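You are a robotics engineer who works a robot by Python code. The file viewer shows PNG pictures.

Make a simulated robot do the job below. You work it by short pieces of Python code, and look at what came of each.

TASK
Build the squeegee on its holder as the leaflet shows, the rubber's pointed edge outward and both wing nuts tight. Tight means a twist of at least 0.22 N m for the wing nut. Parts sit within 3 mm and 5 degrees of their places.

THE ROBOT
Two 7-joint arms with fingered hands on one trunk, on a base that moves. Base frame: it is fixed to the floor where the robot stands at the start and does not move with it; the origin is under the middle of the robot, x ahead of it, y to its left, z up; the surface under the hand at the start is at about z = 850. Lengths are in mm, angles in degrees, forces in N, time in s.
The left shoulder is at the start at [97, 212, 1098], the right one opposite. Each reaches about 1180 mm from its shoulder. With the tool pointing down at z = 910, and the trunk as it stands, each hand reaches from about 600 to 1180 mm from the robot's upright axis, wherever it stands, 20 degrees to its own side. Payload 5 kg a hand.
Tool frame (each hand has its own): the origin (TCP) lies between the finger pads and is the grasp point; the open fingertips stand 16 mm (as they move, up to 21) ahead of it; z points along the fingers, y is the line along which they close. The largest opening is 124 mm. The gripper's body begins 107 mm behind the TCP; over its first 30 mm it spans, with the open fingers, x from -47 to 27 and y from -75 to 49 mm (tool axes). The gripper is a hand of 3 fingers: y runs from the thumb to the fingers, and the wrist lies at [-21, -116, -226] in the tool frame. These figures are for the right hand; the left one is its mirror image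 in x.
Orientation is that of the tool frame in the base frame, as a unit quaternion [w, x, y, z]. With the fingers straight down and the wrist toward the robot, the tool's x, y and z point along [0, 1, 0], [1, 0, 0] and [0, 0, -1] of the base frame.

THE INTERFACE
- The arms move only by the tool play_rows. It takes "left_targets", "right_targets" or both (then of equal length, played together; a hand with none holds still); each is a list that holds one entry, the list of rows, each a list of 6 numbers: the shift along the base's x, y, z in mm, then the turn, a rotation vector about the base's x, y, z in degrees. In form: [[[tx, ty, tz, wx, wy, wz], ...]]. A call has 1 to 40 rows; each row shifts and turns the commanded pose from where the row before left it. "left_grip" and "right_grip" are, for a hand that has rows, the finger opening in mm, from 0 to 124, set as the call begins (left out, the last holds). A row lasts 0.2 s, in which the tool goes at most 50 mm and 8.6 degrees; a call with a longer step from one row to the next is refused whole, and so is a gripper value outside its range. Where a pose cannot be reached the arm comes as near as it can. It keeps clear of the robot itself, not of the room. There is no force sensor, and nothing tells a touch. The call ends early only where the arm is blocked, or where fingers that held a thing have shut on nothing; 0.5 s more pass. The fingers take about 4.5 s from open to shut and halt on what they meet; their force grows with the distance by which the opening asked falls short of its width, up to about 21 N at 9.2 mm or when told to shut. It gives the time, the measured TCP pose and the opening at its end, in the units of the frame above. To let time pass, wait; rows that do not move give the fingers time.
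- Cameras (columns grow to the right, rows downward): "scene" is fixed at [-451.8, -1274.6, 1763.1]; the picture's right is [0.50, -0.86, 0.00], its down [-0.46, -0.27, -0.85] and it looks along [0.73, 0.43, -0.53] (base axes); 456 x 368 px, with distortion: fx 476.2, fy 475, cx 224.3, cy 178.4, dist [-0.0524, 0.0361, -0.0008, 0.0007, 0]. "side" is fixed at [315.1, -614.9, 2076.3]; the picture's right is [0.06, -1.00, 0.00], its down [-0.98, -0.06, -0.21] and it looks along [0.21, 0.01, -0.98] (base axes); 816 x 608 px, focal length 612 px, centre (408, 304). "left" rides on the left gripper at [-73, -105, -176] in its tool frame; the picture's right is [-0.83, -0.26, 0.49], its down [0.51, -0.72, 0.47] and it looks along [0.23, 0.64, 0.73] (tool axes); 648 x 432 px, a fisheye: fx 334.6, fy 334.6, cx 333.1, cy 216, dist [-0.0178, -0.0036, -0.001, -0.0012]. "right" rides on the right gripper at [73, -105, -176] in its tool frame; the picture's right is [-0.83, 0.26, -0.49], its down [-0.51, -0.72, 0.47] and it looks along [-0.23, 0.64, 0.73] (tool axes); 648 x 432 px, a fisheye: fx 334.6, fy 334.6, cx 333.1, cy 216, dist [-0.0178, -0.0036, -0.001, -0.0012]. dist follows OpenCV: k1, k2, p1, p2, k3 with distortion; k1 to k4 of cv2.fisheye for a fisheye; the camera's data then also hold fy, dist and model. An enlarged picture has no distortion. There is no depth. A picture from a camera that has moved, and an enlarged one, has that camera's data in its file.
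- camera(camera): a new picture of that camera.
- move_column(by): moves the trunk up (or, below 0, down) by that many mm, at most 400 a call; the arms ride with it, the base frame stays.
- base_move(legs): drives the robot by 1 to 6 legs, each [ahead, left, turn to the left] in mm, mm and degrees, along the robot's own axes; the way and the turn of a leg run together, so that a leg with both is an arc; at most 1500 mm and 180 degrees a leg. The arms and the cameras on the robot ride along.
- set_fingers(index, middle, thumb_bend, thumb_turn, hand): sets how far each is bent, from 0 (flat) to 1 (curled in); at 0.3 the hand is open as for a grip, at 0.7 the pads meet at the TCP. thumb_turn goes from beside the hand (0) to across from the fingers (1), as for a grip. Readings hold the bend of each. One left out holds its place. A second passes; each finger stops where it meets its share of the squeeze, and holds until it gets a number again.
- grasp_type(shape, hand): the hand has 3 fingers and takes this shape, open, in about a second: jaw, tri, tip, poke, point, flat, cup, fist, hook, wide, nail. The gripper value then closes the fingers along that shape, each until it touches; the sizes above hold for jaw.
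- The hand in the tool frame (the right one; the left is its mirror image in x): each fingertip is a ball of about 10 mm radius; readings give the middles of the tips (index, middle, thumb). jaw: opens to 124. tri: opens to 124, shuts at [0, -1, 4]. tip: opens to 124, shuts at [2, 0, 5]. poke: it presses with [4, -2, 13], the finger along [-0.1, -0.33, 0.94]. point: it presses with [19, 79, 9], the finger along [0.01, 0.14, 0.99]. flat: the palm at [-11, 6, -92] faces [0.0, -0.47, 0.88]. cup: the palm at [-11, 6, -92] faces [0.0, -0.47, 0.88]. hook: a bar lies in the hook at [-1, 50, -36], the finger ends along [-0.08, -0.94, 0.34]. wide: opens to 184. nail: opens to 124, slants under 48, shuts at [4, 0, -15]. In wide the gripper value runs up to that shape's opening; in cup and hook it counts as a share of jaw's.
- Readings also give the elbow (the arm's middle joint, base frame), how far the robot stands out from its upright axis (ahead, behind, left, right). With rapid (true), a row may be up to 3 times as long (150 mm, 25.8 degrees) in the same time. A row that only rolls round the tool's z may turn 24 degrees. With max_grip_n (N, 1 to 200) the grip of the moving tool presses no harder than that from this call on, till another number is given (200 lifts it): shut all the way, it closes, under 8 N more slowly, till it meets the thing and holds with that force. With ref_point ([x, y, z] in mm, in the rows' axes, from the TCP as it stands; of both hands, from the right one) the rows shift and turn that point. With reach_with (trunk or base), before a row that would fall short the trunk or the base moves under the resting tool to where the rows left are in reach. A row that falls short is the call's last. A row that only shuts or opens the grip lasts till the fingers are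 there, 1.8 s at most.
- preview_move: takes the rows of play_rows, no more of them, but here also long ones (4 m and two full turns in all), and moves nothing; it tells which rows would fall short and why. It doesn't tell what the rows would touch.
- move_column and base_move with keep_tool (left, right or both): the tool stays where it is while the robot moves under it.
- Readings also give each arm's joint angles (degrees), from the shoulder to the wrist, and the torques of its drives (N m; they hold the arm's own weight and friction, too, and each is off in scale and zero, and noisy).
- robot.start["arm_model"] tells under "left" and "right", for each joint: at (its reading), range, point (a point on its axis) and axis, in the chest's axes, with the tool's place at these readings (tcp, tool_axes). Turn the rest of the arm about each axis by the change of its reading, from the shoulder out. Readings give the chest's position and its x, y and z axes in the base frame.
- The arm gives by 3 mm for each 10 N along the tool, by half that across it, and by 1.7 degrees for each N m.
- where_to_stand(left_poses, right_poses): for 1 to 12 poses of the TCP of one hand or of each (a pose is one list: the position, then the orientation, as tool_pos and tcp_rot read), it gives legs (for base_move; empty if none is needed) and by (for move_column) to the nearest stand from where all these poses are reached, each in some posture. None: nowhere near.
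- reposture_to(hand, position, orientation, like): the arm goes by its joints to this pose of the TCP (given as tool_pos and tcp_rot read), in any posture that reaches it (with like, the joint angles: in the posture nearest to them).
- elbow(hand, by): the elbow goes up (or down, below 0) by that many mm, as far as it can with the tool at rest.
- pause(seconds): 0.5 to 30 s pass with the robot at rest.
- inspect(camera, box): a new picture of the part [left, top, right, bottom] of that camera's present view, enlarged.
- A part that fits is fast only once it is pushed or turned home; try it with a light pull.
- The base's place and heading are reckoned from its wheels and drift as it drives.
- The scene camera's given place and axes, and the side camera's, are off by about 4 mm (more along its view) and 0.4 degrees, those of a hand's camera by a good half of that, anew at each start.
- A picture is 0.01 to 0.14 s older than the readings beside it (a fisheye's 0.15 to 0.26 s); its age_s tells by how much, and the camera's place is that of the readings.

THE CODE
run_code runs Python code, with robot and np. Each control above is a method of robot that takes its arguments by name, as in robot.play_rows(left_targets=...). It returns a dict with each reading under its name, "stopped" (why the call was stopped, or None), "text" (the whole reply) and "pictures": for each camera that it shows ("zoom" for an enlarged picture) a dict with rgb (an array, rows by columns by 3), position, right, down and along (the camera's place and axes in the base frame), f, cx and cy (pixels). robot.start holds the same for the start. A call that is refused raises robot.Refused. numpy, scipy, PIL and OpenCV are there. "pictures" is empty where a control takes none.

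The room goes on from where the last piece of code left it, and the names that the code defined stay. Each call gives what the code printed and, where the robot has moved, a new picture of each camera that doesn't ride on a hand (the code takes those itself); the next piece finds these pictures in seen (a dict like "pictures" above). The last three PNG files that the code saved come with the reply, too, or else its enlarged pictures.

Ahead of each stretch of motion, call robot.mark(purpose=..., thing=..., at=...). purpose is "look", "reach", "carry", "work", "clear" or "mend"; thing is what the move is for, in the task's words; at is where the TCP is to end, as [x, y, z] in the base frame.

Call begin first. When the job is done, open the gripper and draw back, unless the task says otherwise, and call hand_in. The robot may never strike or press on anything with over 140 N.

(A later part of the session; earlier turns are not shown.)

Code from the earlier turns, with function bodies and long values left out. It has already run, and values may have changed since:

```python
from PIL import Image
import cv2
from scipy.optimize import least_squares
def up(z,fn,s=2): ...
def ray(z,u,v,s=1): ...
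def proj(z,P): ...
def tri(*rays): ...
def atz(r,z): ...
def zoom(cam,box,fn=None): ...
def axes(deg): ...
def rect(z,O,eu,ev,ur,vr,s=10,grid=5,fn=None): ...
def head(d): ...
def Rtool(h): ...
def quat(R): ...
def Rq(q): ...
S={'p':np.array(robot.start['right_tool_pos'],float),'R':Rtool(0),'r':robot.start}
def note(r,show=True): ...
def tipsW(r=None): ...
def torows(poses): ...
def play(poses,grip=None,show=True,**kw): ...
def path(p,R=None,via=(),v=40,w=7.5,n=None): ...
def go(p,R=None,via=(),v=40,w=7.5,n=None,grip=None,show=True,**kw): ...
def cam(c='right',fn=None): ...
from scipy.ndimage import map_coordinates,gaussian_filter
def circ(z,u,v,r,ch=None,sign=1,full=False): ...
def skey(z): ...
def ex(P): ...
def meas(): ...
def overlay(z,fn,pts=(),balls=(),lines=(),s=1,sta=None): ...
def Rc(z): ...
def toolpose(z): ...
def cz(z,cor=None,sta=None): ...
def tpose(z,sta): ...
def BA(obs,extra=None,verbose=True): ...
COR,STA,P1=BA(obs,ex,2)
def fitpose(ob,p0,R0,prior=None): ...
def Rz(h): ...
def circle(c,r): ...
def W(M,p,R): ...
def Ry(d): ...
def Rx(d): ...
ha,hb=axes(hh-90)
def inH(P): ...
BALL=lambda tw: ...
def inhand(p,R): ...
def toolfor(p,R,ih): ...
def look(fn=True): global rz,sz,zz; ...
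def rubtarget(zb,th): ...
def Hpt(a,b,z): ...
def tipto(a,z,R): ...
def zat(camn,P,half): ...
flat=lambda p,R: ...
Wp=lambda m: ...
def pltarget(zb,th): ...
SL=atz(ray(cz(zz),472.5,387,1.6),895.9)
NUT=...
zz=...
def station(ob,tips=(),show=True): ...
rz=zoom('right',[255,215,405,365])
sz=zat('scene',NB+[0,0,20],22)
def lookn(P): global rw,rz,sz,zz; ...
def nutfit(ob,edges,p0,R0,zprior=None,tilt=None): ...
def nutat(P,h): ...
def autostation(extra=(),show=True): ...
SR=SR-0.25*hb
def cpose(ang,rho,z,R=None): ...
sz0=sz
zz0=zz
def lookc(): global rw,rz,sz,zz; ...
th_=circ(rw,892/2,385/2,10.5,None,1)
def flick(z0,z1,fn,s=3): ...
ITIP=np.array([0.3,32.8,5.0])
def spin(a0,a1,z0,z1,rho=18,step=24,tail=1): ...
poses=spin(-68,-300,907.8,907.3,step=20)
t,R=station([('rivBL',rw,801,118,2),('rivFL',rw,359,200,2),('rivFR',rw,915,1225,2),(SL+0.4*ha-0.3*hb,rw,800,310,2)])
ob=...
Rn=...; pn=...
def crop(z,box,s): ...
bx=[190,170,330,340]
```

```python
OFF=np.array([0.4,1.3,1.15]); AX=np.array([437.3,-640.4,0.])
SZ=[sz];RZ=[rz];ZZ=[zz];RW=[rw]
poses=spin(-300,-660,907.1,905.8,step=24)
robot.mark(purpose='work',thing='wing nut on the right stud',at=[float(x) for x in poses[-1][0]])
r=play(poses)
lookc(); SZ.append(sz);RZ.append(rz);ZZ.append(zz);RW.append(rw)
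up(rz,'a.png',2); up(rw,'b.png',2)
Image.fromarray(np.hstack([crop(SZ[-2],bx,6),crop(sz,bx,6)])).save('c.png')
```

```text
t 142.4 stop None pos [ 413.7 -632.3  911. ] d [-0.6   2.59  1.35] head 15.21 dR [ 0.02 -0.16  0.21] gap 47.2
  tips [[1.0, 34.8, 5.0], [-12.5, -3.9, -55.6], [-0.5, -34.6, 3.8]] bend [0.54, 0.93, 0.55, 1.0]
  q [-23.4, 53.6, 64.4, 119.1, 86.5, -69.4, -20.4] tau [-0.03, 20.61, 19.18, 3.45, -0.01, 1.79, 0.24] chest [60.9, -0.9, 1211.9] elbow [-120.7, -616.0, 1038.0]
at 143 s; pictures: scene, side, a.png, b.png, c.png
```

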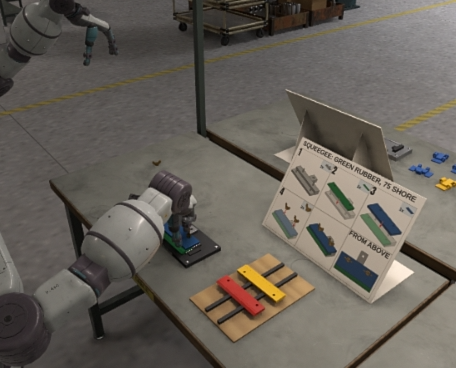

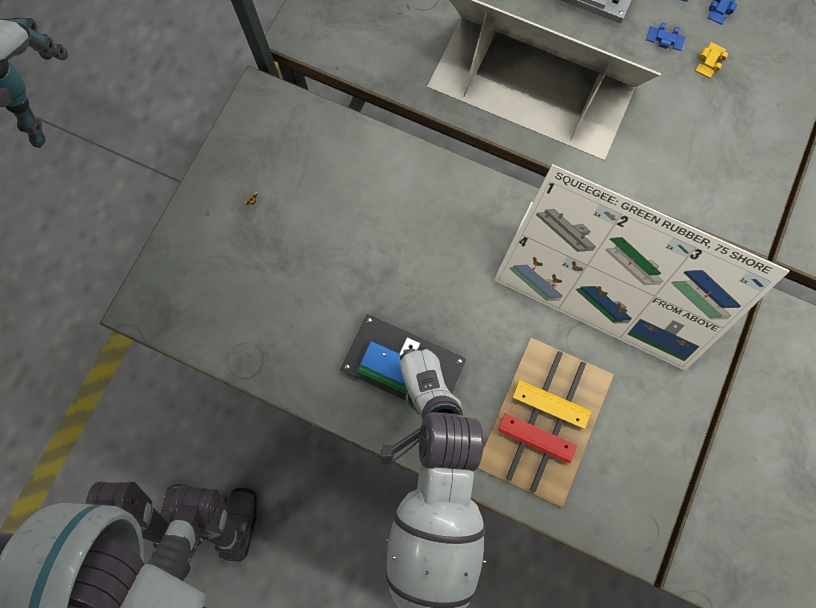

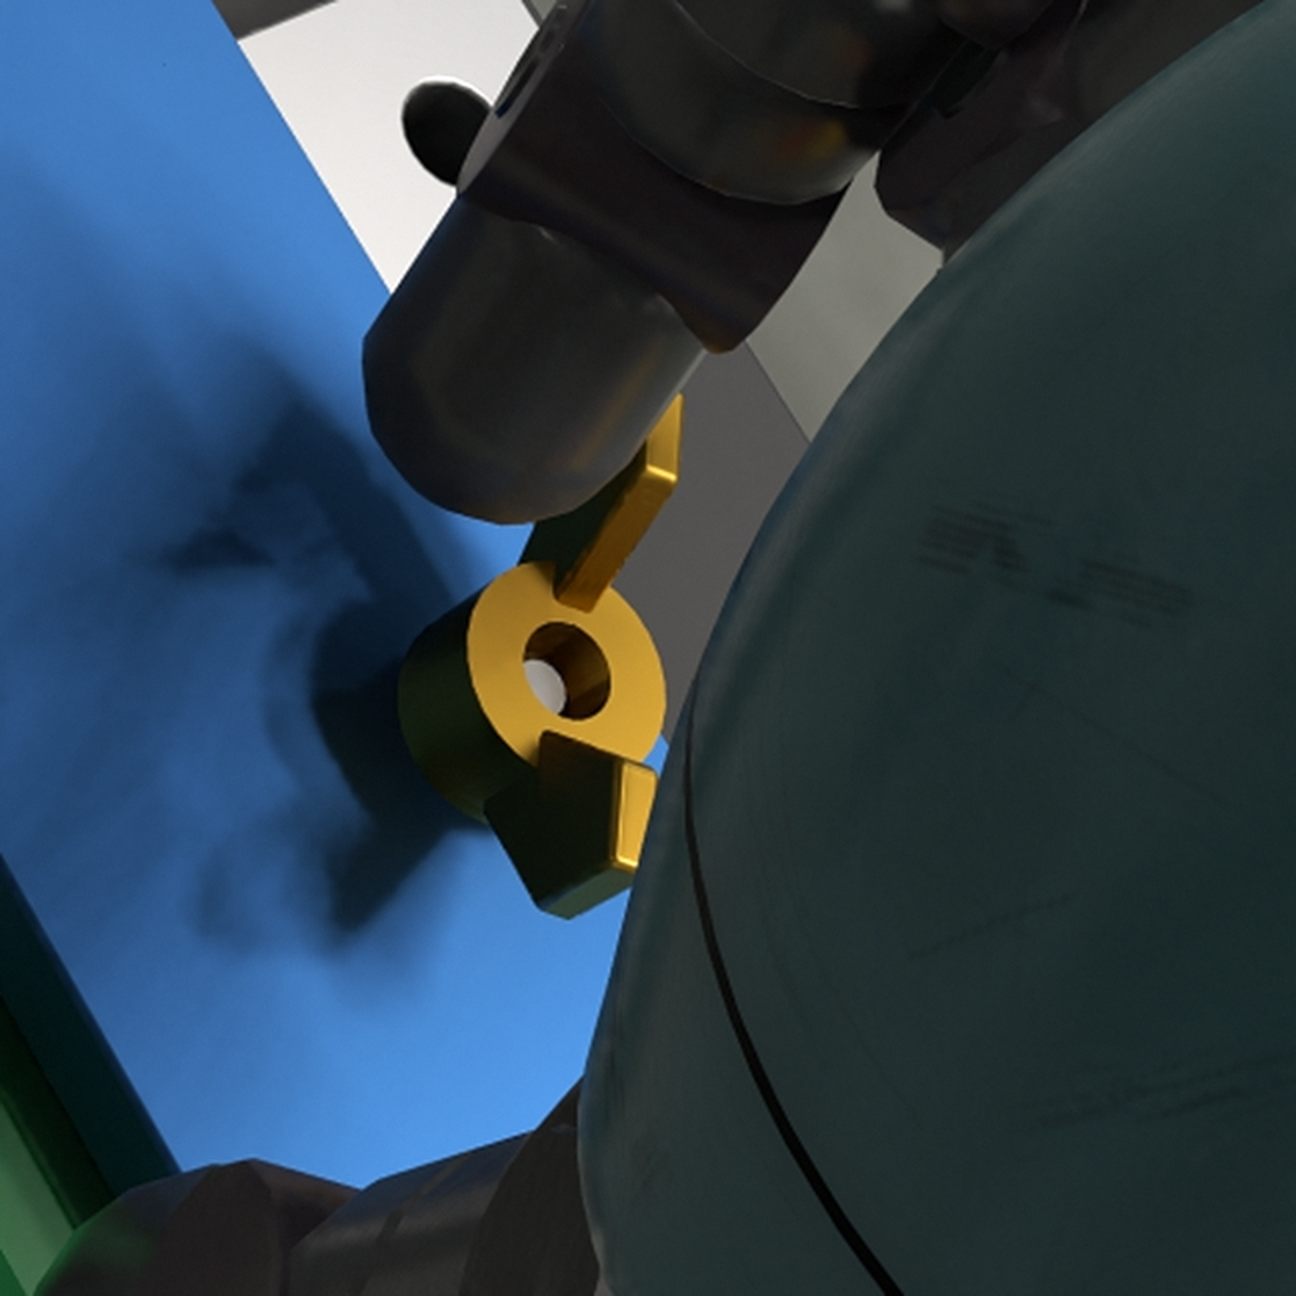

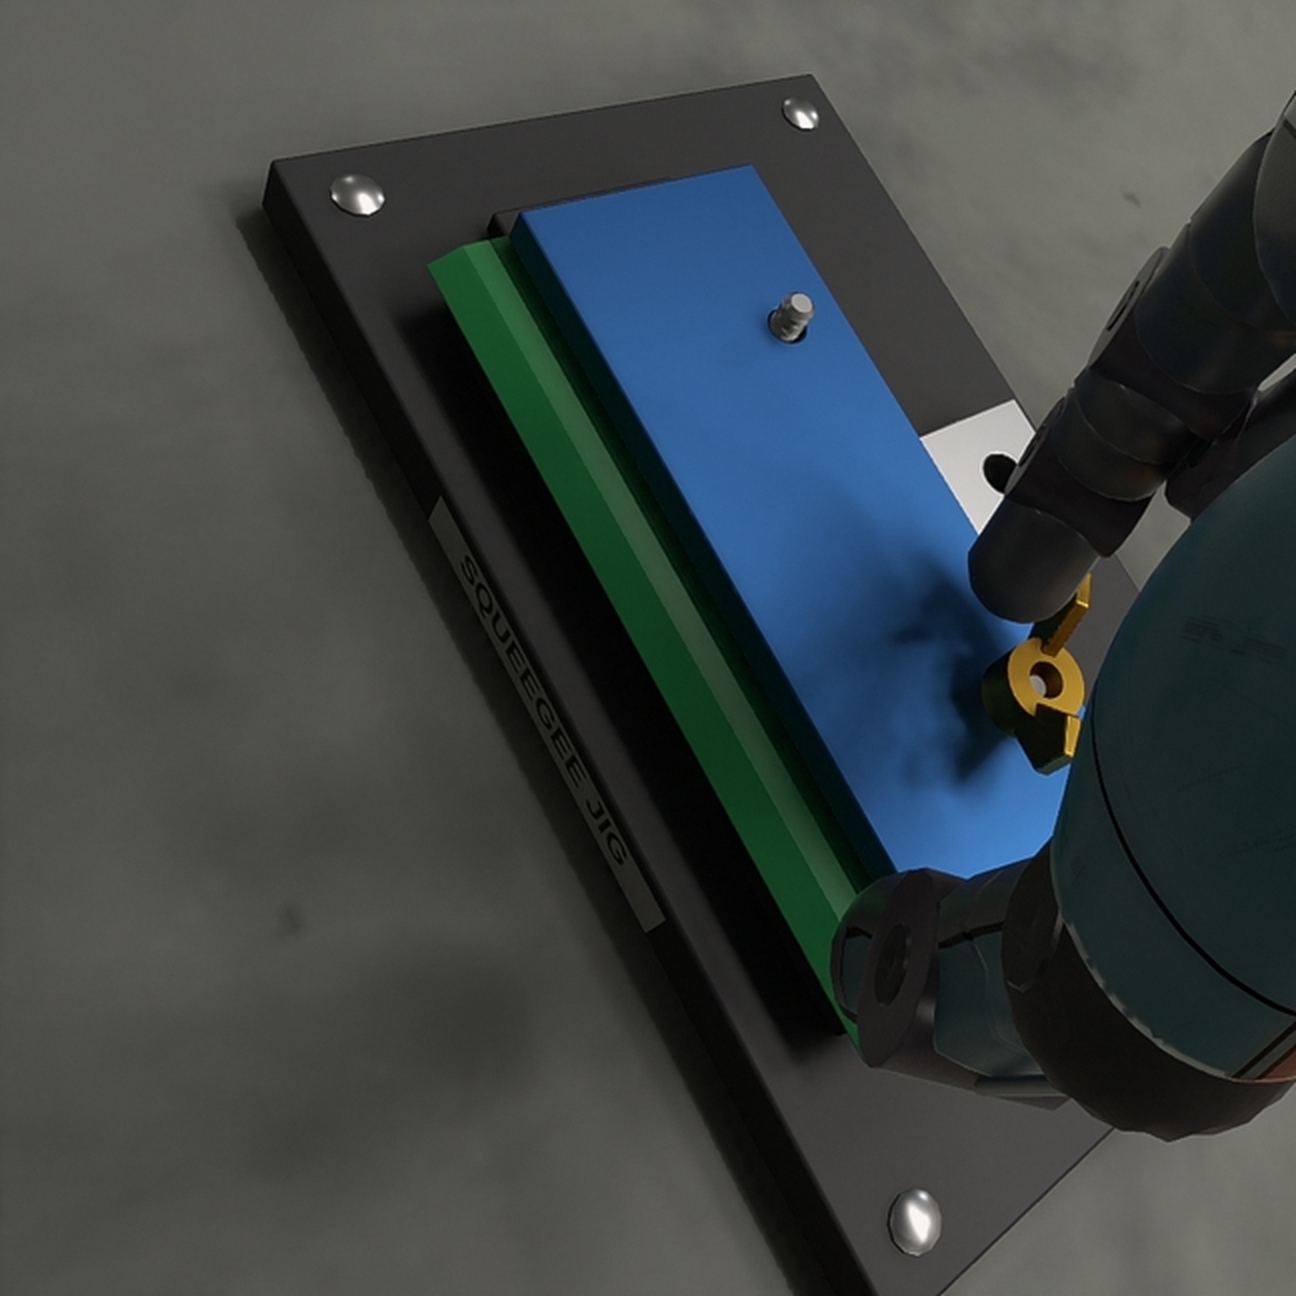

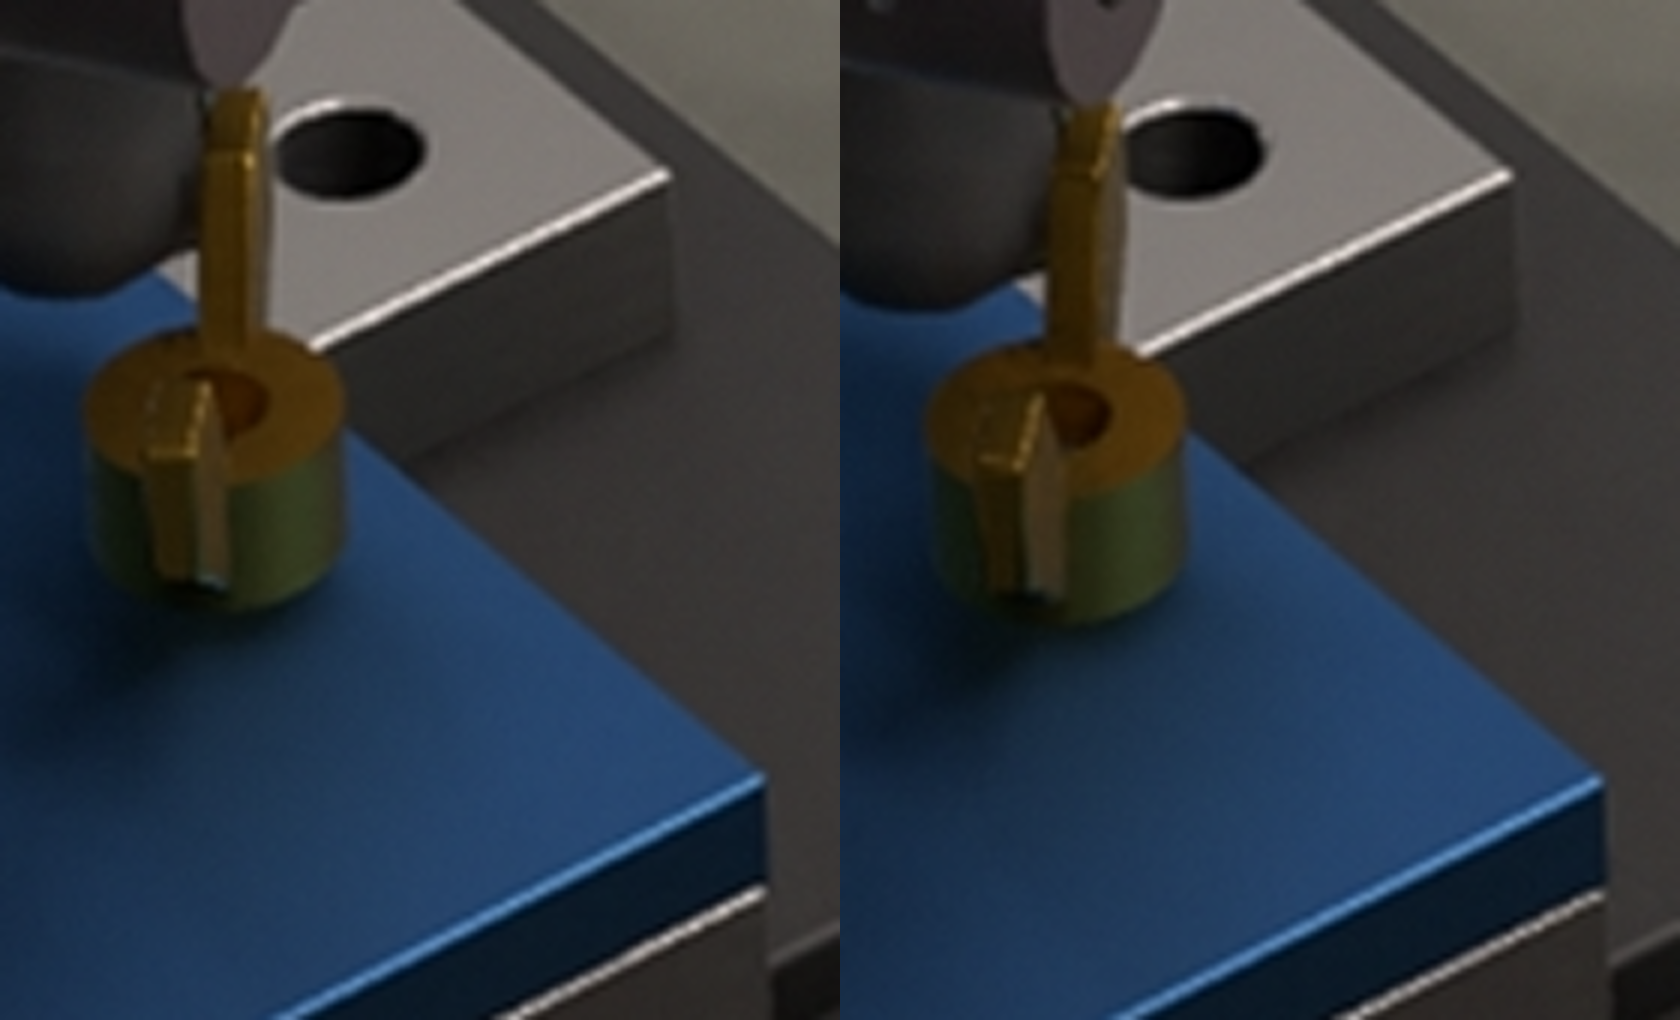

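```python
t,R=station([('rivBL',rw,801,113,2),('rivFL',rw,357,194,2),('rivFR',rw,915,1222,2),(SL+0.4*ha-0.3*hb,rw,800,303,2)])
def edgefit(z,pts,nrm_pts,rng=6):
    """for world points pts (with neighbours giving the outward direction) find the strongest colour edge; returns pixel coords"""
    c=cz(z,None,STA); g=gaussian_filter(z['rgb'].astype(float),(0.8,0.8,0)); out=[]
    U=proj(c,pts); T=np.gradient(U,axis=0); N=np.stack([T[:,1],-T[:,0]],1); N/=np.linalg.norm(N,axis=1)[:,None]
    ss=np.arange(-rng,rng+.01,.1)
    for u,n in zip(U,N):
        X=u[0]+ss*n[0];Y=u[1]+ss*n[1]
        pr=np.stack([map_coordinates(g[...,k],[Y-.5,X-.5],order=3) for k in range(3)],1)
        d=np.linalg.norm(np.gradient(pr,axis=0),axis=1); j=d.argmax(); out.append([X[j],Y[j],ss[j],d[j]*10])
    return np.array(out)
def arc(p,r,z,a0,a1,n=12):
    a=np.radians(np.linspace(a0,a1,n)); return np.array(p)+np.stack([r*np.cos(a),r*np.sin(a),z+0*a],1)
ob=[((0,0,0),rz,566,670,2),((10.2,0,9.6),rz,661,474,2),((4.7,0,0),rz,573,606,2),((-16.8,0,1),rz,553,913,2),((-4.7,1.45,0),rz,544,731,2),((0,0,0),sz,190*6+216,170*6+419,6)]
pn,Rn=nutfit(ob,[],np.array([437.9,-640.4,899.5]),Rz(25),tilt=.2)
hc=head(cz(rz,None,STA)['position']-pn); hs=head(cz(sz)['position']-pn); print(hc,hs)
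E=[]
for z,r_,zl,a0,a1,rng in [(rz,7.7,0,60,175,4),(rz,7.7,0,-100,-10,4),(rz,3.2,0,0,340,3),(rz,7.7,-8.5,90,180,5),(sz,7.7,0,50,130,2),(sz,7.7,0,-60,5,2),(sz,7.7,0,-130,-70,2),(sz,7.7,-8.7,-135,-80,3)]:
    e=edgefit(z,arc(pn,r_,zl,a0,a1),None,rng); print(z['cam'],r_,zl,e[:,2].round(1),e[:,3].mean().round(1)); E.append((z,r_,zl,e))
def res(x):
    r=[]
    for z,r_,zl,e in E:
        c=cz(z,None,STA)
        for u,v,_,_ in e:
            o,d=ray(c,u,v,1); zz_=x[2]-(x[3] if zl<0 else 0); q=o+d*(zz_-o[2])/d[2]
            rr=x[4] if r_>5 else x[5]
            r.append((np.hypot(q[0]-x[0],q[1]-x[1])-rr)*(1 if z['cam']=='right' else .6))
    return np.array(r)
s=least_squares(res,[pn[0],pn[1],pn[2],8.5,7.7,3.2],loss='soft_l1',f_scale=.1); print(s.x,np.std(s.fun))
```

```text
station [-0.17 -0.15  1.05  0.08 -0.02  0.03] res [-0.09 -0.18 -0.1  -0.27  0.04 -0.05  0.18  0.48] 
 true-cmd [-0.27  1.59  1.13] [ 0.09 -0.12  0.1 ]
res [ 0.11  0.04 -0.07  0.08  0.04 -0.04  0.04 -0.04 -0.12 -0.03 -0.02 -0.02  0.   -0.01]
nut [ 437.97 -640.2   899.6 ] head 25.0 tilt [ 0.   -0.01]
160.46768026770272 -144.28881648889643
right 7.7 0 [-0.1  2.1  1.9  1.8  1.4  1.7  1.6  1.6  1.4  1.2  1.2  1.3] 76.1
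right 7.7 0 [1.8 1.7 1.8 1.3 1.2 1.3 1.4 1.5 1.4 1.1 1.3 1.4] 57.0
right 3.2 0 [-0.5 -0.4 -0.7 -0.7 -1.4 -0.8 -1.  -0.8 -0.8 -0.7 -0.6 -0.6] 69.2
right 7.7 -8.5 [ 1.   0.7  0.6 -0.3 -0.2 -0.7 -1.  -0.9 -1.1 -1.2 -1.1 -0.9] 8.8
scene 7.7 0 [0.5 0.4 0.4 0.4 0.4 0.5 0.5 0.6 0.6 0.6 0.7 0.7] 21.4
scene 7.7 0 [ 0.7  0.8  0.8  0.7  0.7  0.6  0.5 -2.  -0.8  0.7  0.7  0.4] 32.9
scene 7.7 0 [ 0.3  0.5  0.7  0.7  0.8  0.7  0.7  0.8 -2.  -0.9 -0.3  0.5] 13.0
scene 7.7 -8.7 [-0.3 -0.2 -0.3 -0.1 -0.1 -0.1  0.   0.1  0.1  0.2  0.4  0.5] 14.2
[ 437.93 -640.19  899.64    8.99    7.48    3.31] 0.11509823092529738
at 143 s; pictures: none, as the robot has not moved
```

```python
hl=zat('right',SL-[0,0,3],54); sl=zat('side',SL-[0,0,3],50)
def cropat(z,P,half,s):
    u=proj(cz(z,None,STA),P)[0].round().astype(int); b=[u[0]-half,u[1]-half,u[0]+half,u[1]+half]; print(b); return crop(z,b,s)
Image.fromarray(np.hstack([cropat(hl,SL-[0,0,3],50,8),cropat(sl,SL-[0,0,3],25,16)])).save('a.png')
Image.fromarray(cropat(rz,pn,50,10)).save('b.png')
```

```text
[np.int64(275), np.int64(305), np.int64(375), np.int64(405)]
[np.int64(360), np.int64(272), np.int64(410), np.int64(322)]
[np.int64(234), np.int64(285), np.int64(334), np.int64(385)]
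at 143 s; pictures: a.png, b.png
```

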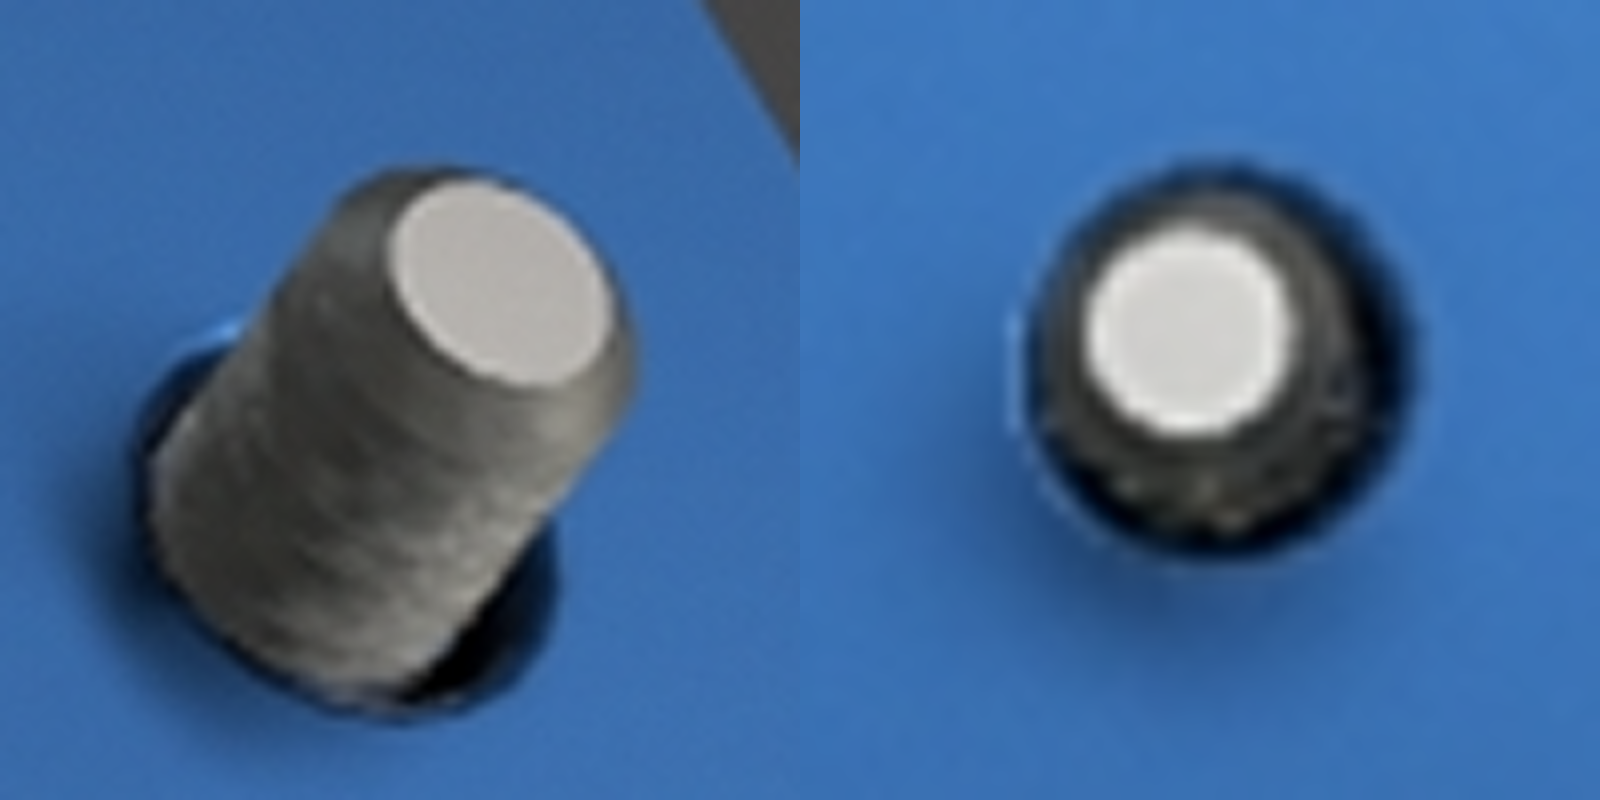

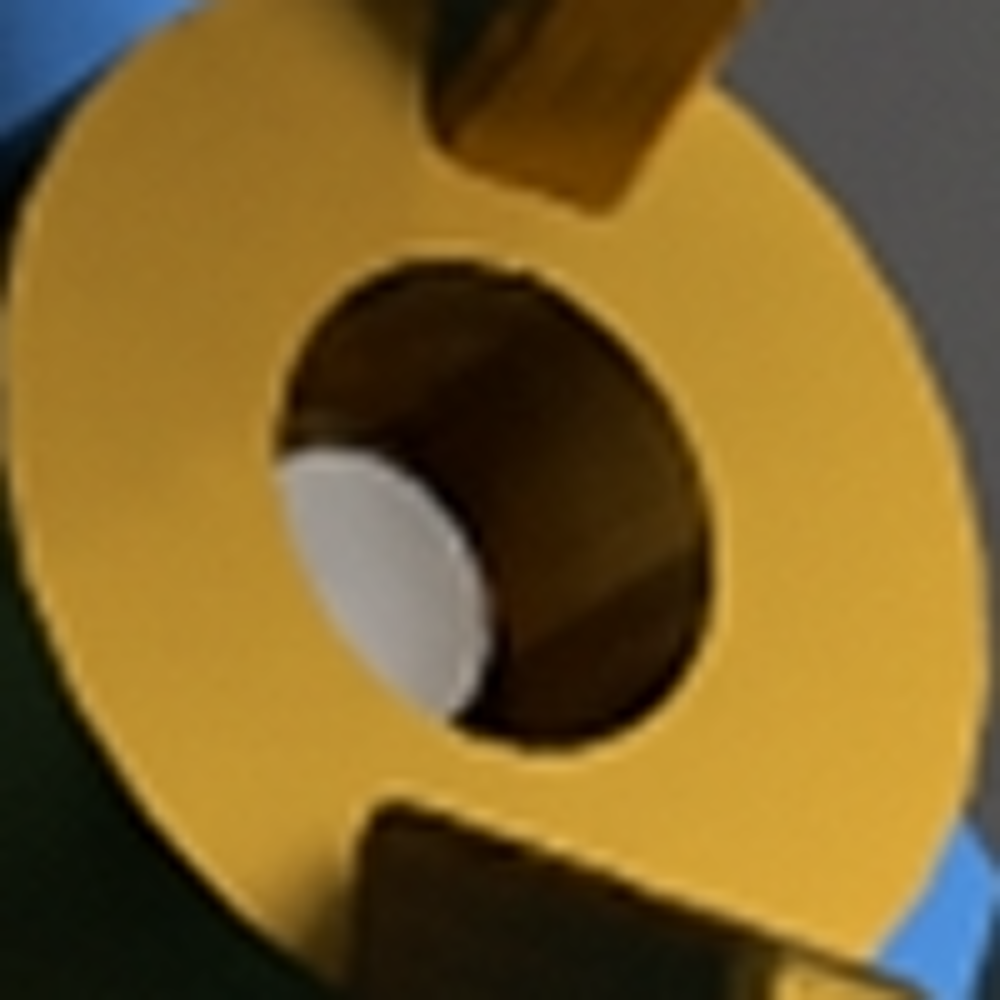

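```python
def cfit(obs,x0,fix=None):
    def res(x):
        r=[]
        for z,u,v in obs:
            o,d=ray(cz(z,None,STA),u,v,1); q=o+d*(x[2]-o[2])/d[2]; r.append(np.hypot(q[0]-x[0],q[1]-x[1])-x[3])
        if fix: r+=[(x[i]-val)*50 for i,val in fix.items()]
        return np.array(r)
    s=least_squares(res,x0,loss='soft_l1',f_scale=.08); return s.x,np.std(s.fun)
H_=lambda L:[(hl,275+u/8,305+v/8) for u,v in L]; S_=lambda L:[(sl,360+(u-800)/16,272+v/16) for u,v in L]
top,_=cfit(H_([(388,260),(470,180),(612,310),(535,387),(425,335),(580,230)])+S_([(1087,332),(1290,332),(1188,230),(1188,436)]),[466,-566,896,2]); print(top,_)
hole,_=cfit(H_([(130,460),(160,385),(225,342),(160,565),(250,665),(400,725),(510,675),(558,580)])+S_([(1025,365),(1420,365),(1220,160),(1220,560)]),[466,-566,888,3.8]); print(hole,_)
print('protrusion',top[2]-hole[2])
R_=lambda L:[(rz,234+u/10,285+v/10) for u,v in L]
st,_=cfit(R_([(280,463),(340,447),(420,482),(475,555),(491,625),(475,690),(445,720)]),[437.93,-640.19,896,2],{0:437.93,1:-640.19,3:top[3]}); print(st,_,'depth',899.64-st[2],'gap',899.64-st[2]+top[2]-hole[2]-9)
# previews of the roll range over the right stud
for hh in (120,135):
    print(robot.preview_move(right_targets=[torows([(np.array([437.,-641,908]),Rtool(hh)),(np.array([437.,-641,908]),Rtool(20)),(np.array([437.,-641,908]),Rtool(-90))])])['text'][:300])
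```

```text
[ 466.53 -565.73  896.02    2.05] 0.061698294537648087
[ 467.04 -566.05  888.21    3.94] 0.07327833087425195
protrusion 7.808733437216233
[ 437.93 -640.19  896.16    2.05] 0.04001369299482563 depth 3.484858693316255 gap 2.2935921305324882
every row is in reach
right fingertips at the last pose, as now bent (base frame): [[437.0, -674.0, 904.0], [424.0, -636.0, 965.0], [437.0, -606.0, 905.0]]
every row is in reach
right fingertips at the last pose, as now bent (base frame): [[437.0, -674.0, 904.0], [424.0, -636.0, 965.0], [437.0, -606.0, 905.0]]
at 143 s; pictures: scene, side
```

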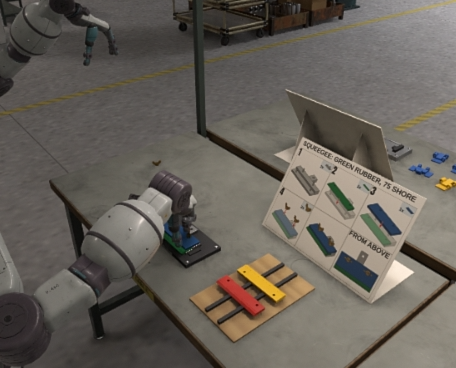

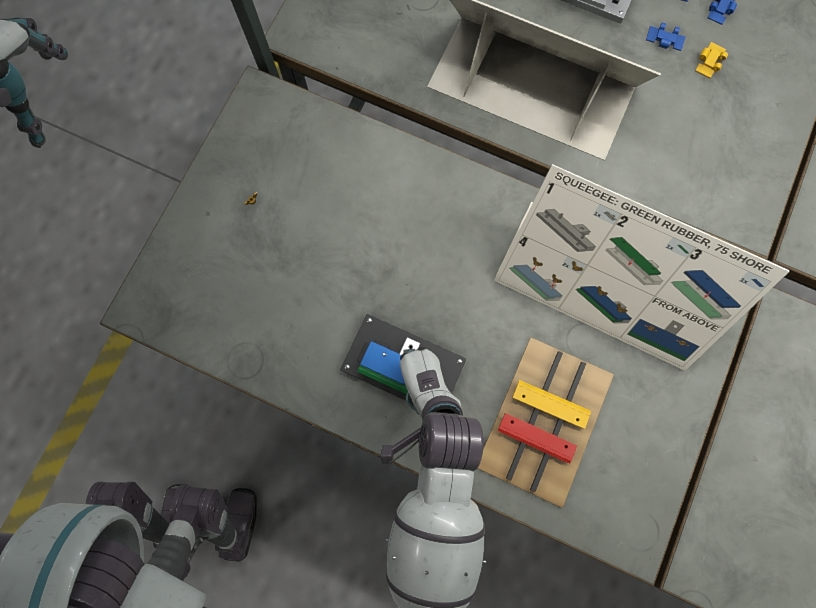

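```python
def spin(a0,a1,z0,z1,h0=None,h1=None,rho=18,step=24,tail=1):
    ang=abs(a1-a0); h0=head(S['R'][:,1]) if h0 is None else h0; h1=h0 if h1 is None else h1
    for m in range(2,41):
        i=np.arange(m)+.5; sp=np.minimum(1,np.minimum(i/1.2,(m-i)/1.5)); sp/=sp.sum()
        if sp.max()*ang<=step: break
    out=[cpose(a0+(a1-a0)*s,rho,z0+(z1-z0)*s,Rtool(h0+(h1-h0)*s)) for s in np.cumsum(sp)]
    return out+[out[-1]]*tail
poses=spin(-660,-1350,905.8,903.9,h1=55,step=24)
robot.mark(purpose='work',thing='wing nut on the right stud',at=[float(x) for x in poses[-1][0]])
r=play(poses)
lookc(); SZ.append(sz);RZ.append(rz);ZZ.append(zz);RW.append(rw)
up(rz,'a.png',2); up(rw,'b.png',2); up(sz,'c.png',3)
```

```text
t 149.2 stop None pos [ 418.6 -650.1  907.9] d [0.27 0.64 0.15] head 54.83 dR [ 0.11 -0.03 -0.17] gap 44.5
  tips [[-0.5, 34.1, 6.4], [-12.9, -3.7, -57.6], [-0.5, -34.6, 3.8]] bend [0.53, 0.93, 0.55, 1.0]
  q [-19.9, 62.7, 59.4, 104.2, 108.0, -83.3, -63.5] tau [2.98, 23.43, 20.52, 3.46, 1.11, 0.87, 0.28] chest [60.7, 0.8, 1213.9] elbow [-58.0, -649.0, 1061.2]
at 149 s; pictures: scene, side, a.png, b.png, c.png
```

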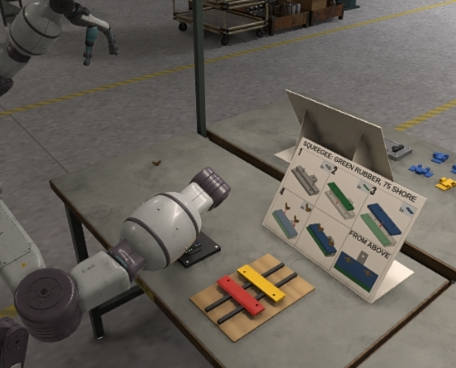

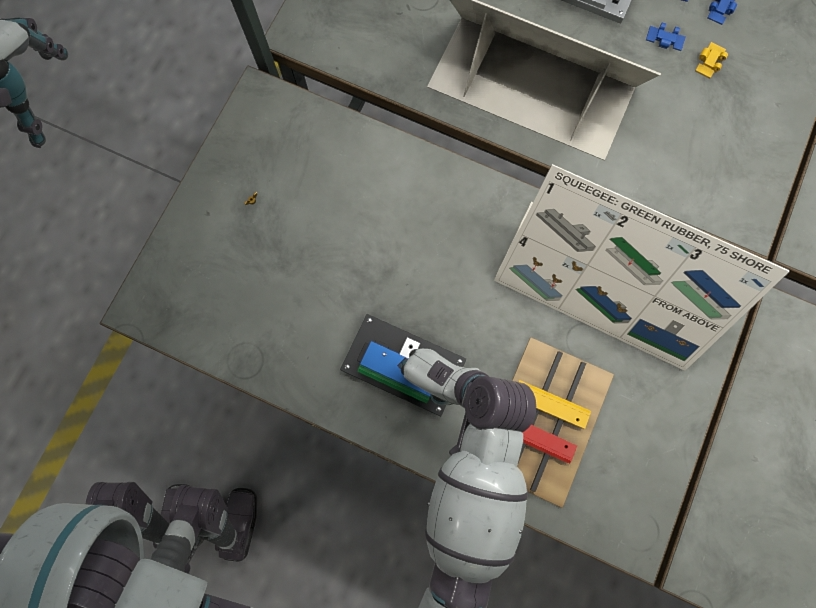

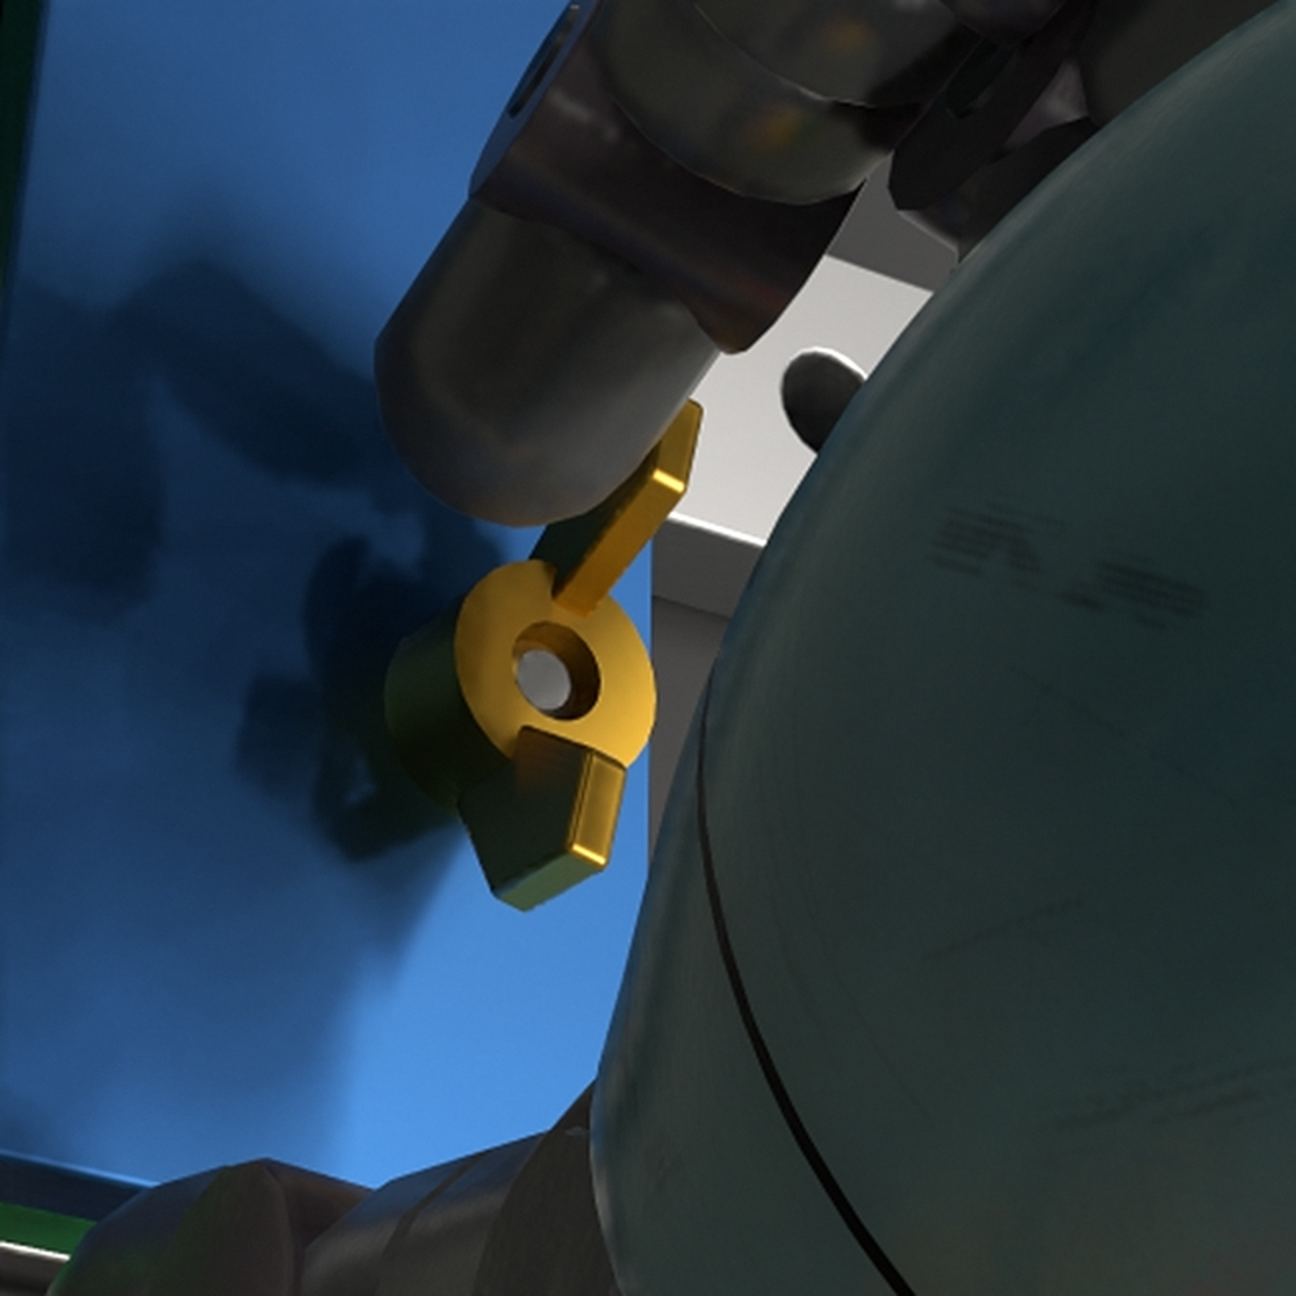

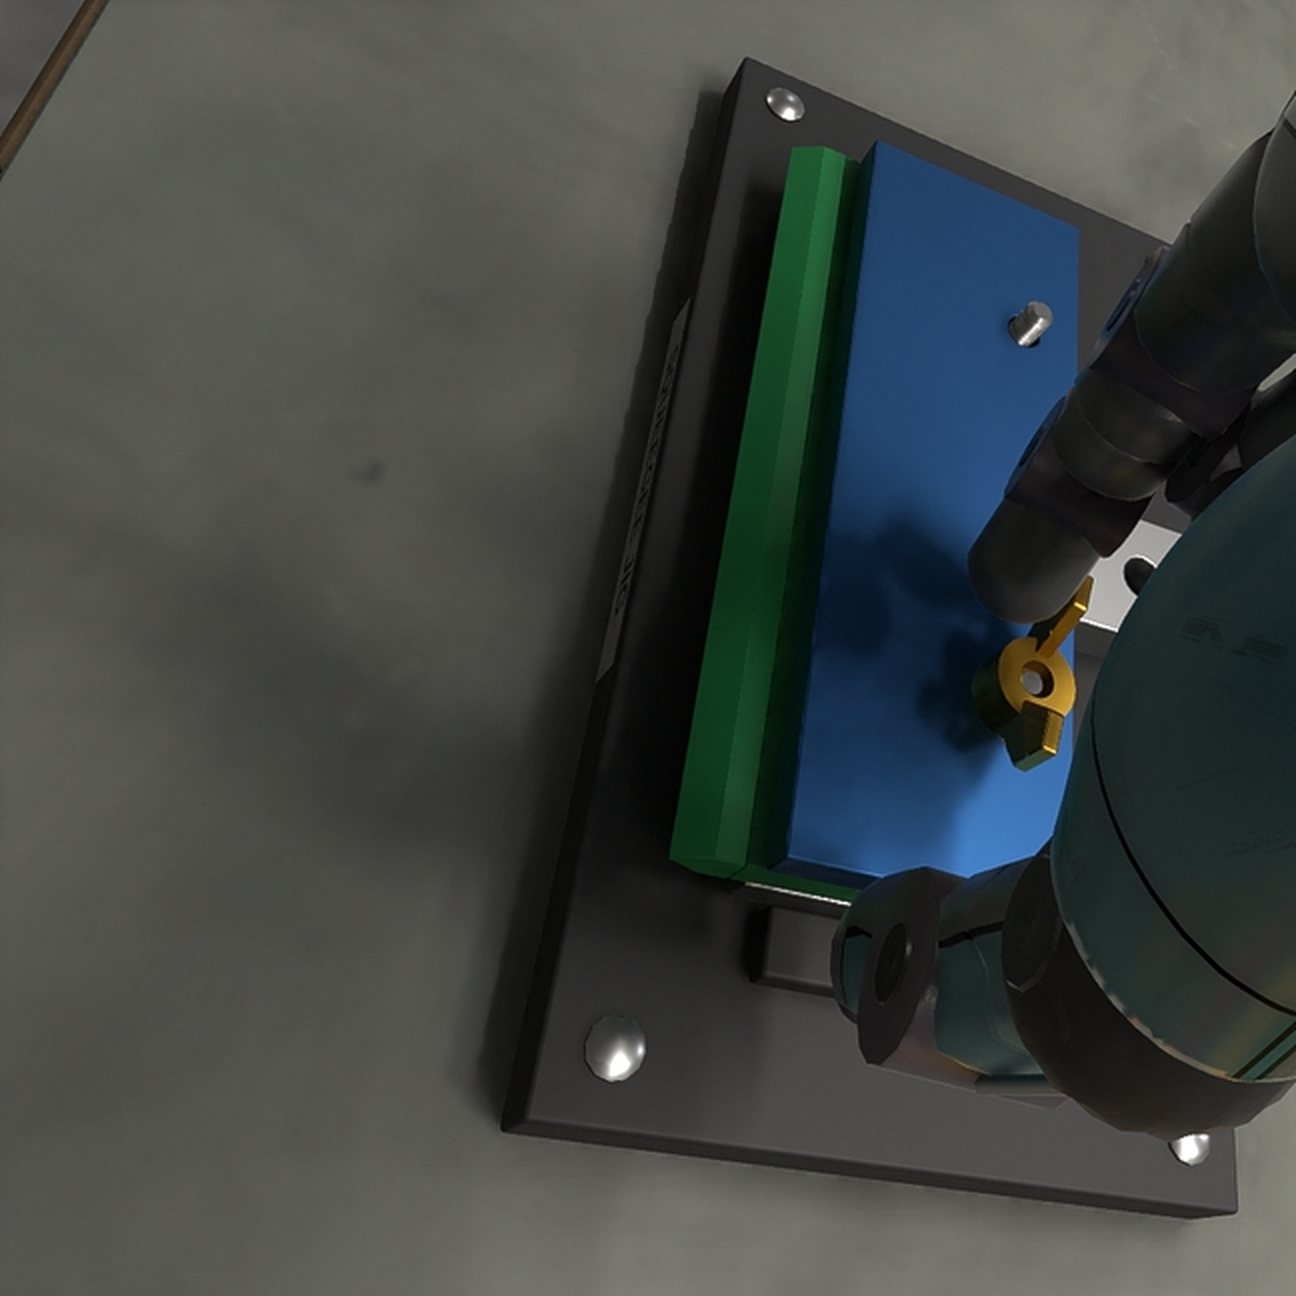

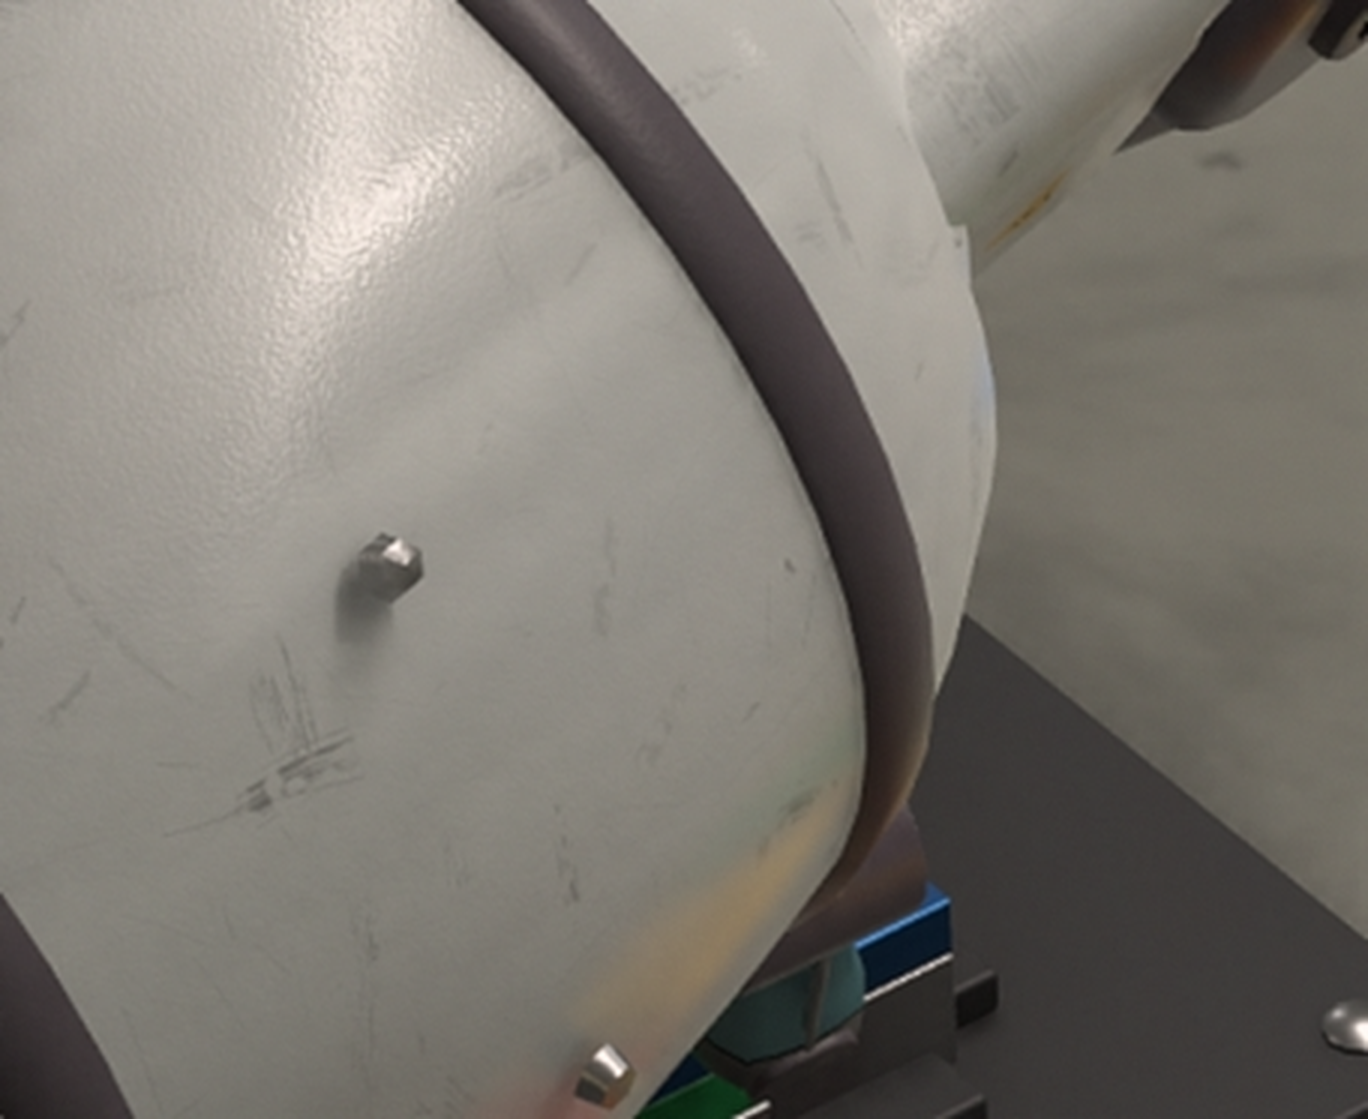

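```python
NUT=[circle([0,0,0],7.5),circle([0,0,0],3.3),circle([0,0,-9],7.5)]+NUT[3:]
t,R=station([('rivFL',rw,785,104,2),('rivFR',rw,615,1048,2),('rivBR',rw,1189,1141,2),(np.array([466.5,-565.7,896.0]),rw,1040,313,2)])
ob=[((0,0,0),rz,556,670,2),((10.2,0,9.6),rz,668,483,2),((4.7,0,0),rz,572,608,2),((-16.8,0,1),rz,510,903,2),((-4.7,1.45,0),rz,524,726,2),((-16.8,0,9.6),rz,589,859,2),((-10.2,0,9.6),rz,608,759,2)]
pn,Rn=nutfit(ob,[],np.array([437.9,-640.4,897.7]),Rz(55),zprior=(897.73,.03),tilt=.2)
overlay(rz,'a.png',lines=W(NUT,pn,Rn)+[circle([pn[0],pn[1],896.16],2.05)],balls=[(t+R@ITIP,8.7)],s=2,sta=STA)
print((t+R@ITIP-pn)@Rn, R.T@(pn-t))
```

```text
station [ 0.54 -0.36  0.72 -0.01 -0.03  0.07] res [-0.03  0.13 -0.21  0.36  0.08 -0.39  0.22 -0.1 ] 
 true-cmd [-0.08  0.96 -0.04] [ 0.16 -0.05 -0.04]
res [ 0.09  0.05  0.   -0.11 -0.02  0.03  0.1  -0.03 -0.03 -0.06 -0.12 -0.01 -0.01  0.13 -0.    0.03  0.01]
nut [ 438.44 -639.83  897.73] head 57.3 tilt [0.04 0.01]
[13.52 10.57  5.07] [-10.83  19.71  10.02]
at 149 s; pictures: a.png
```

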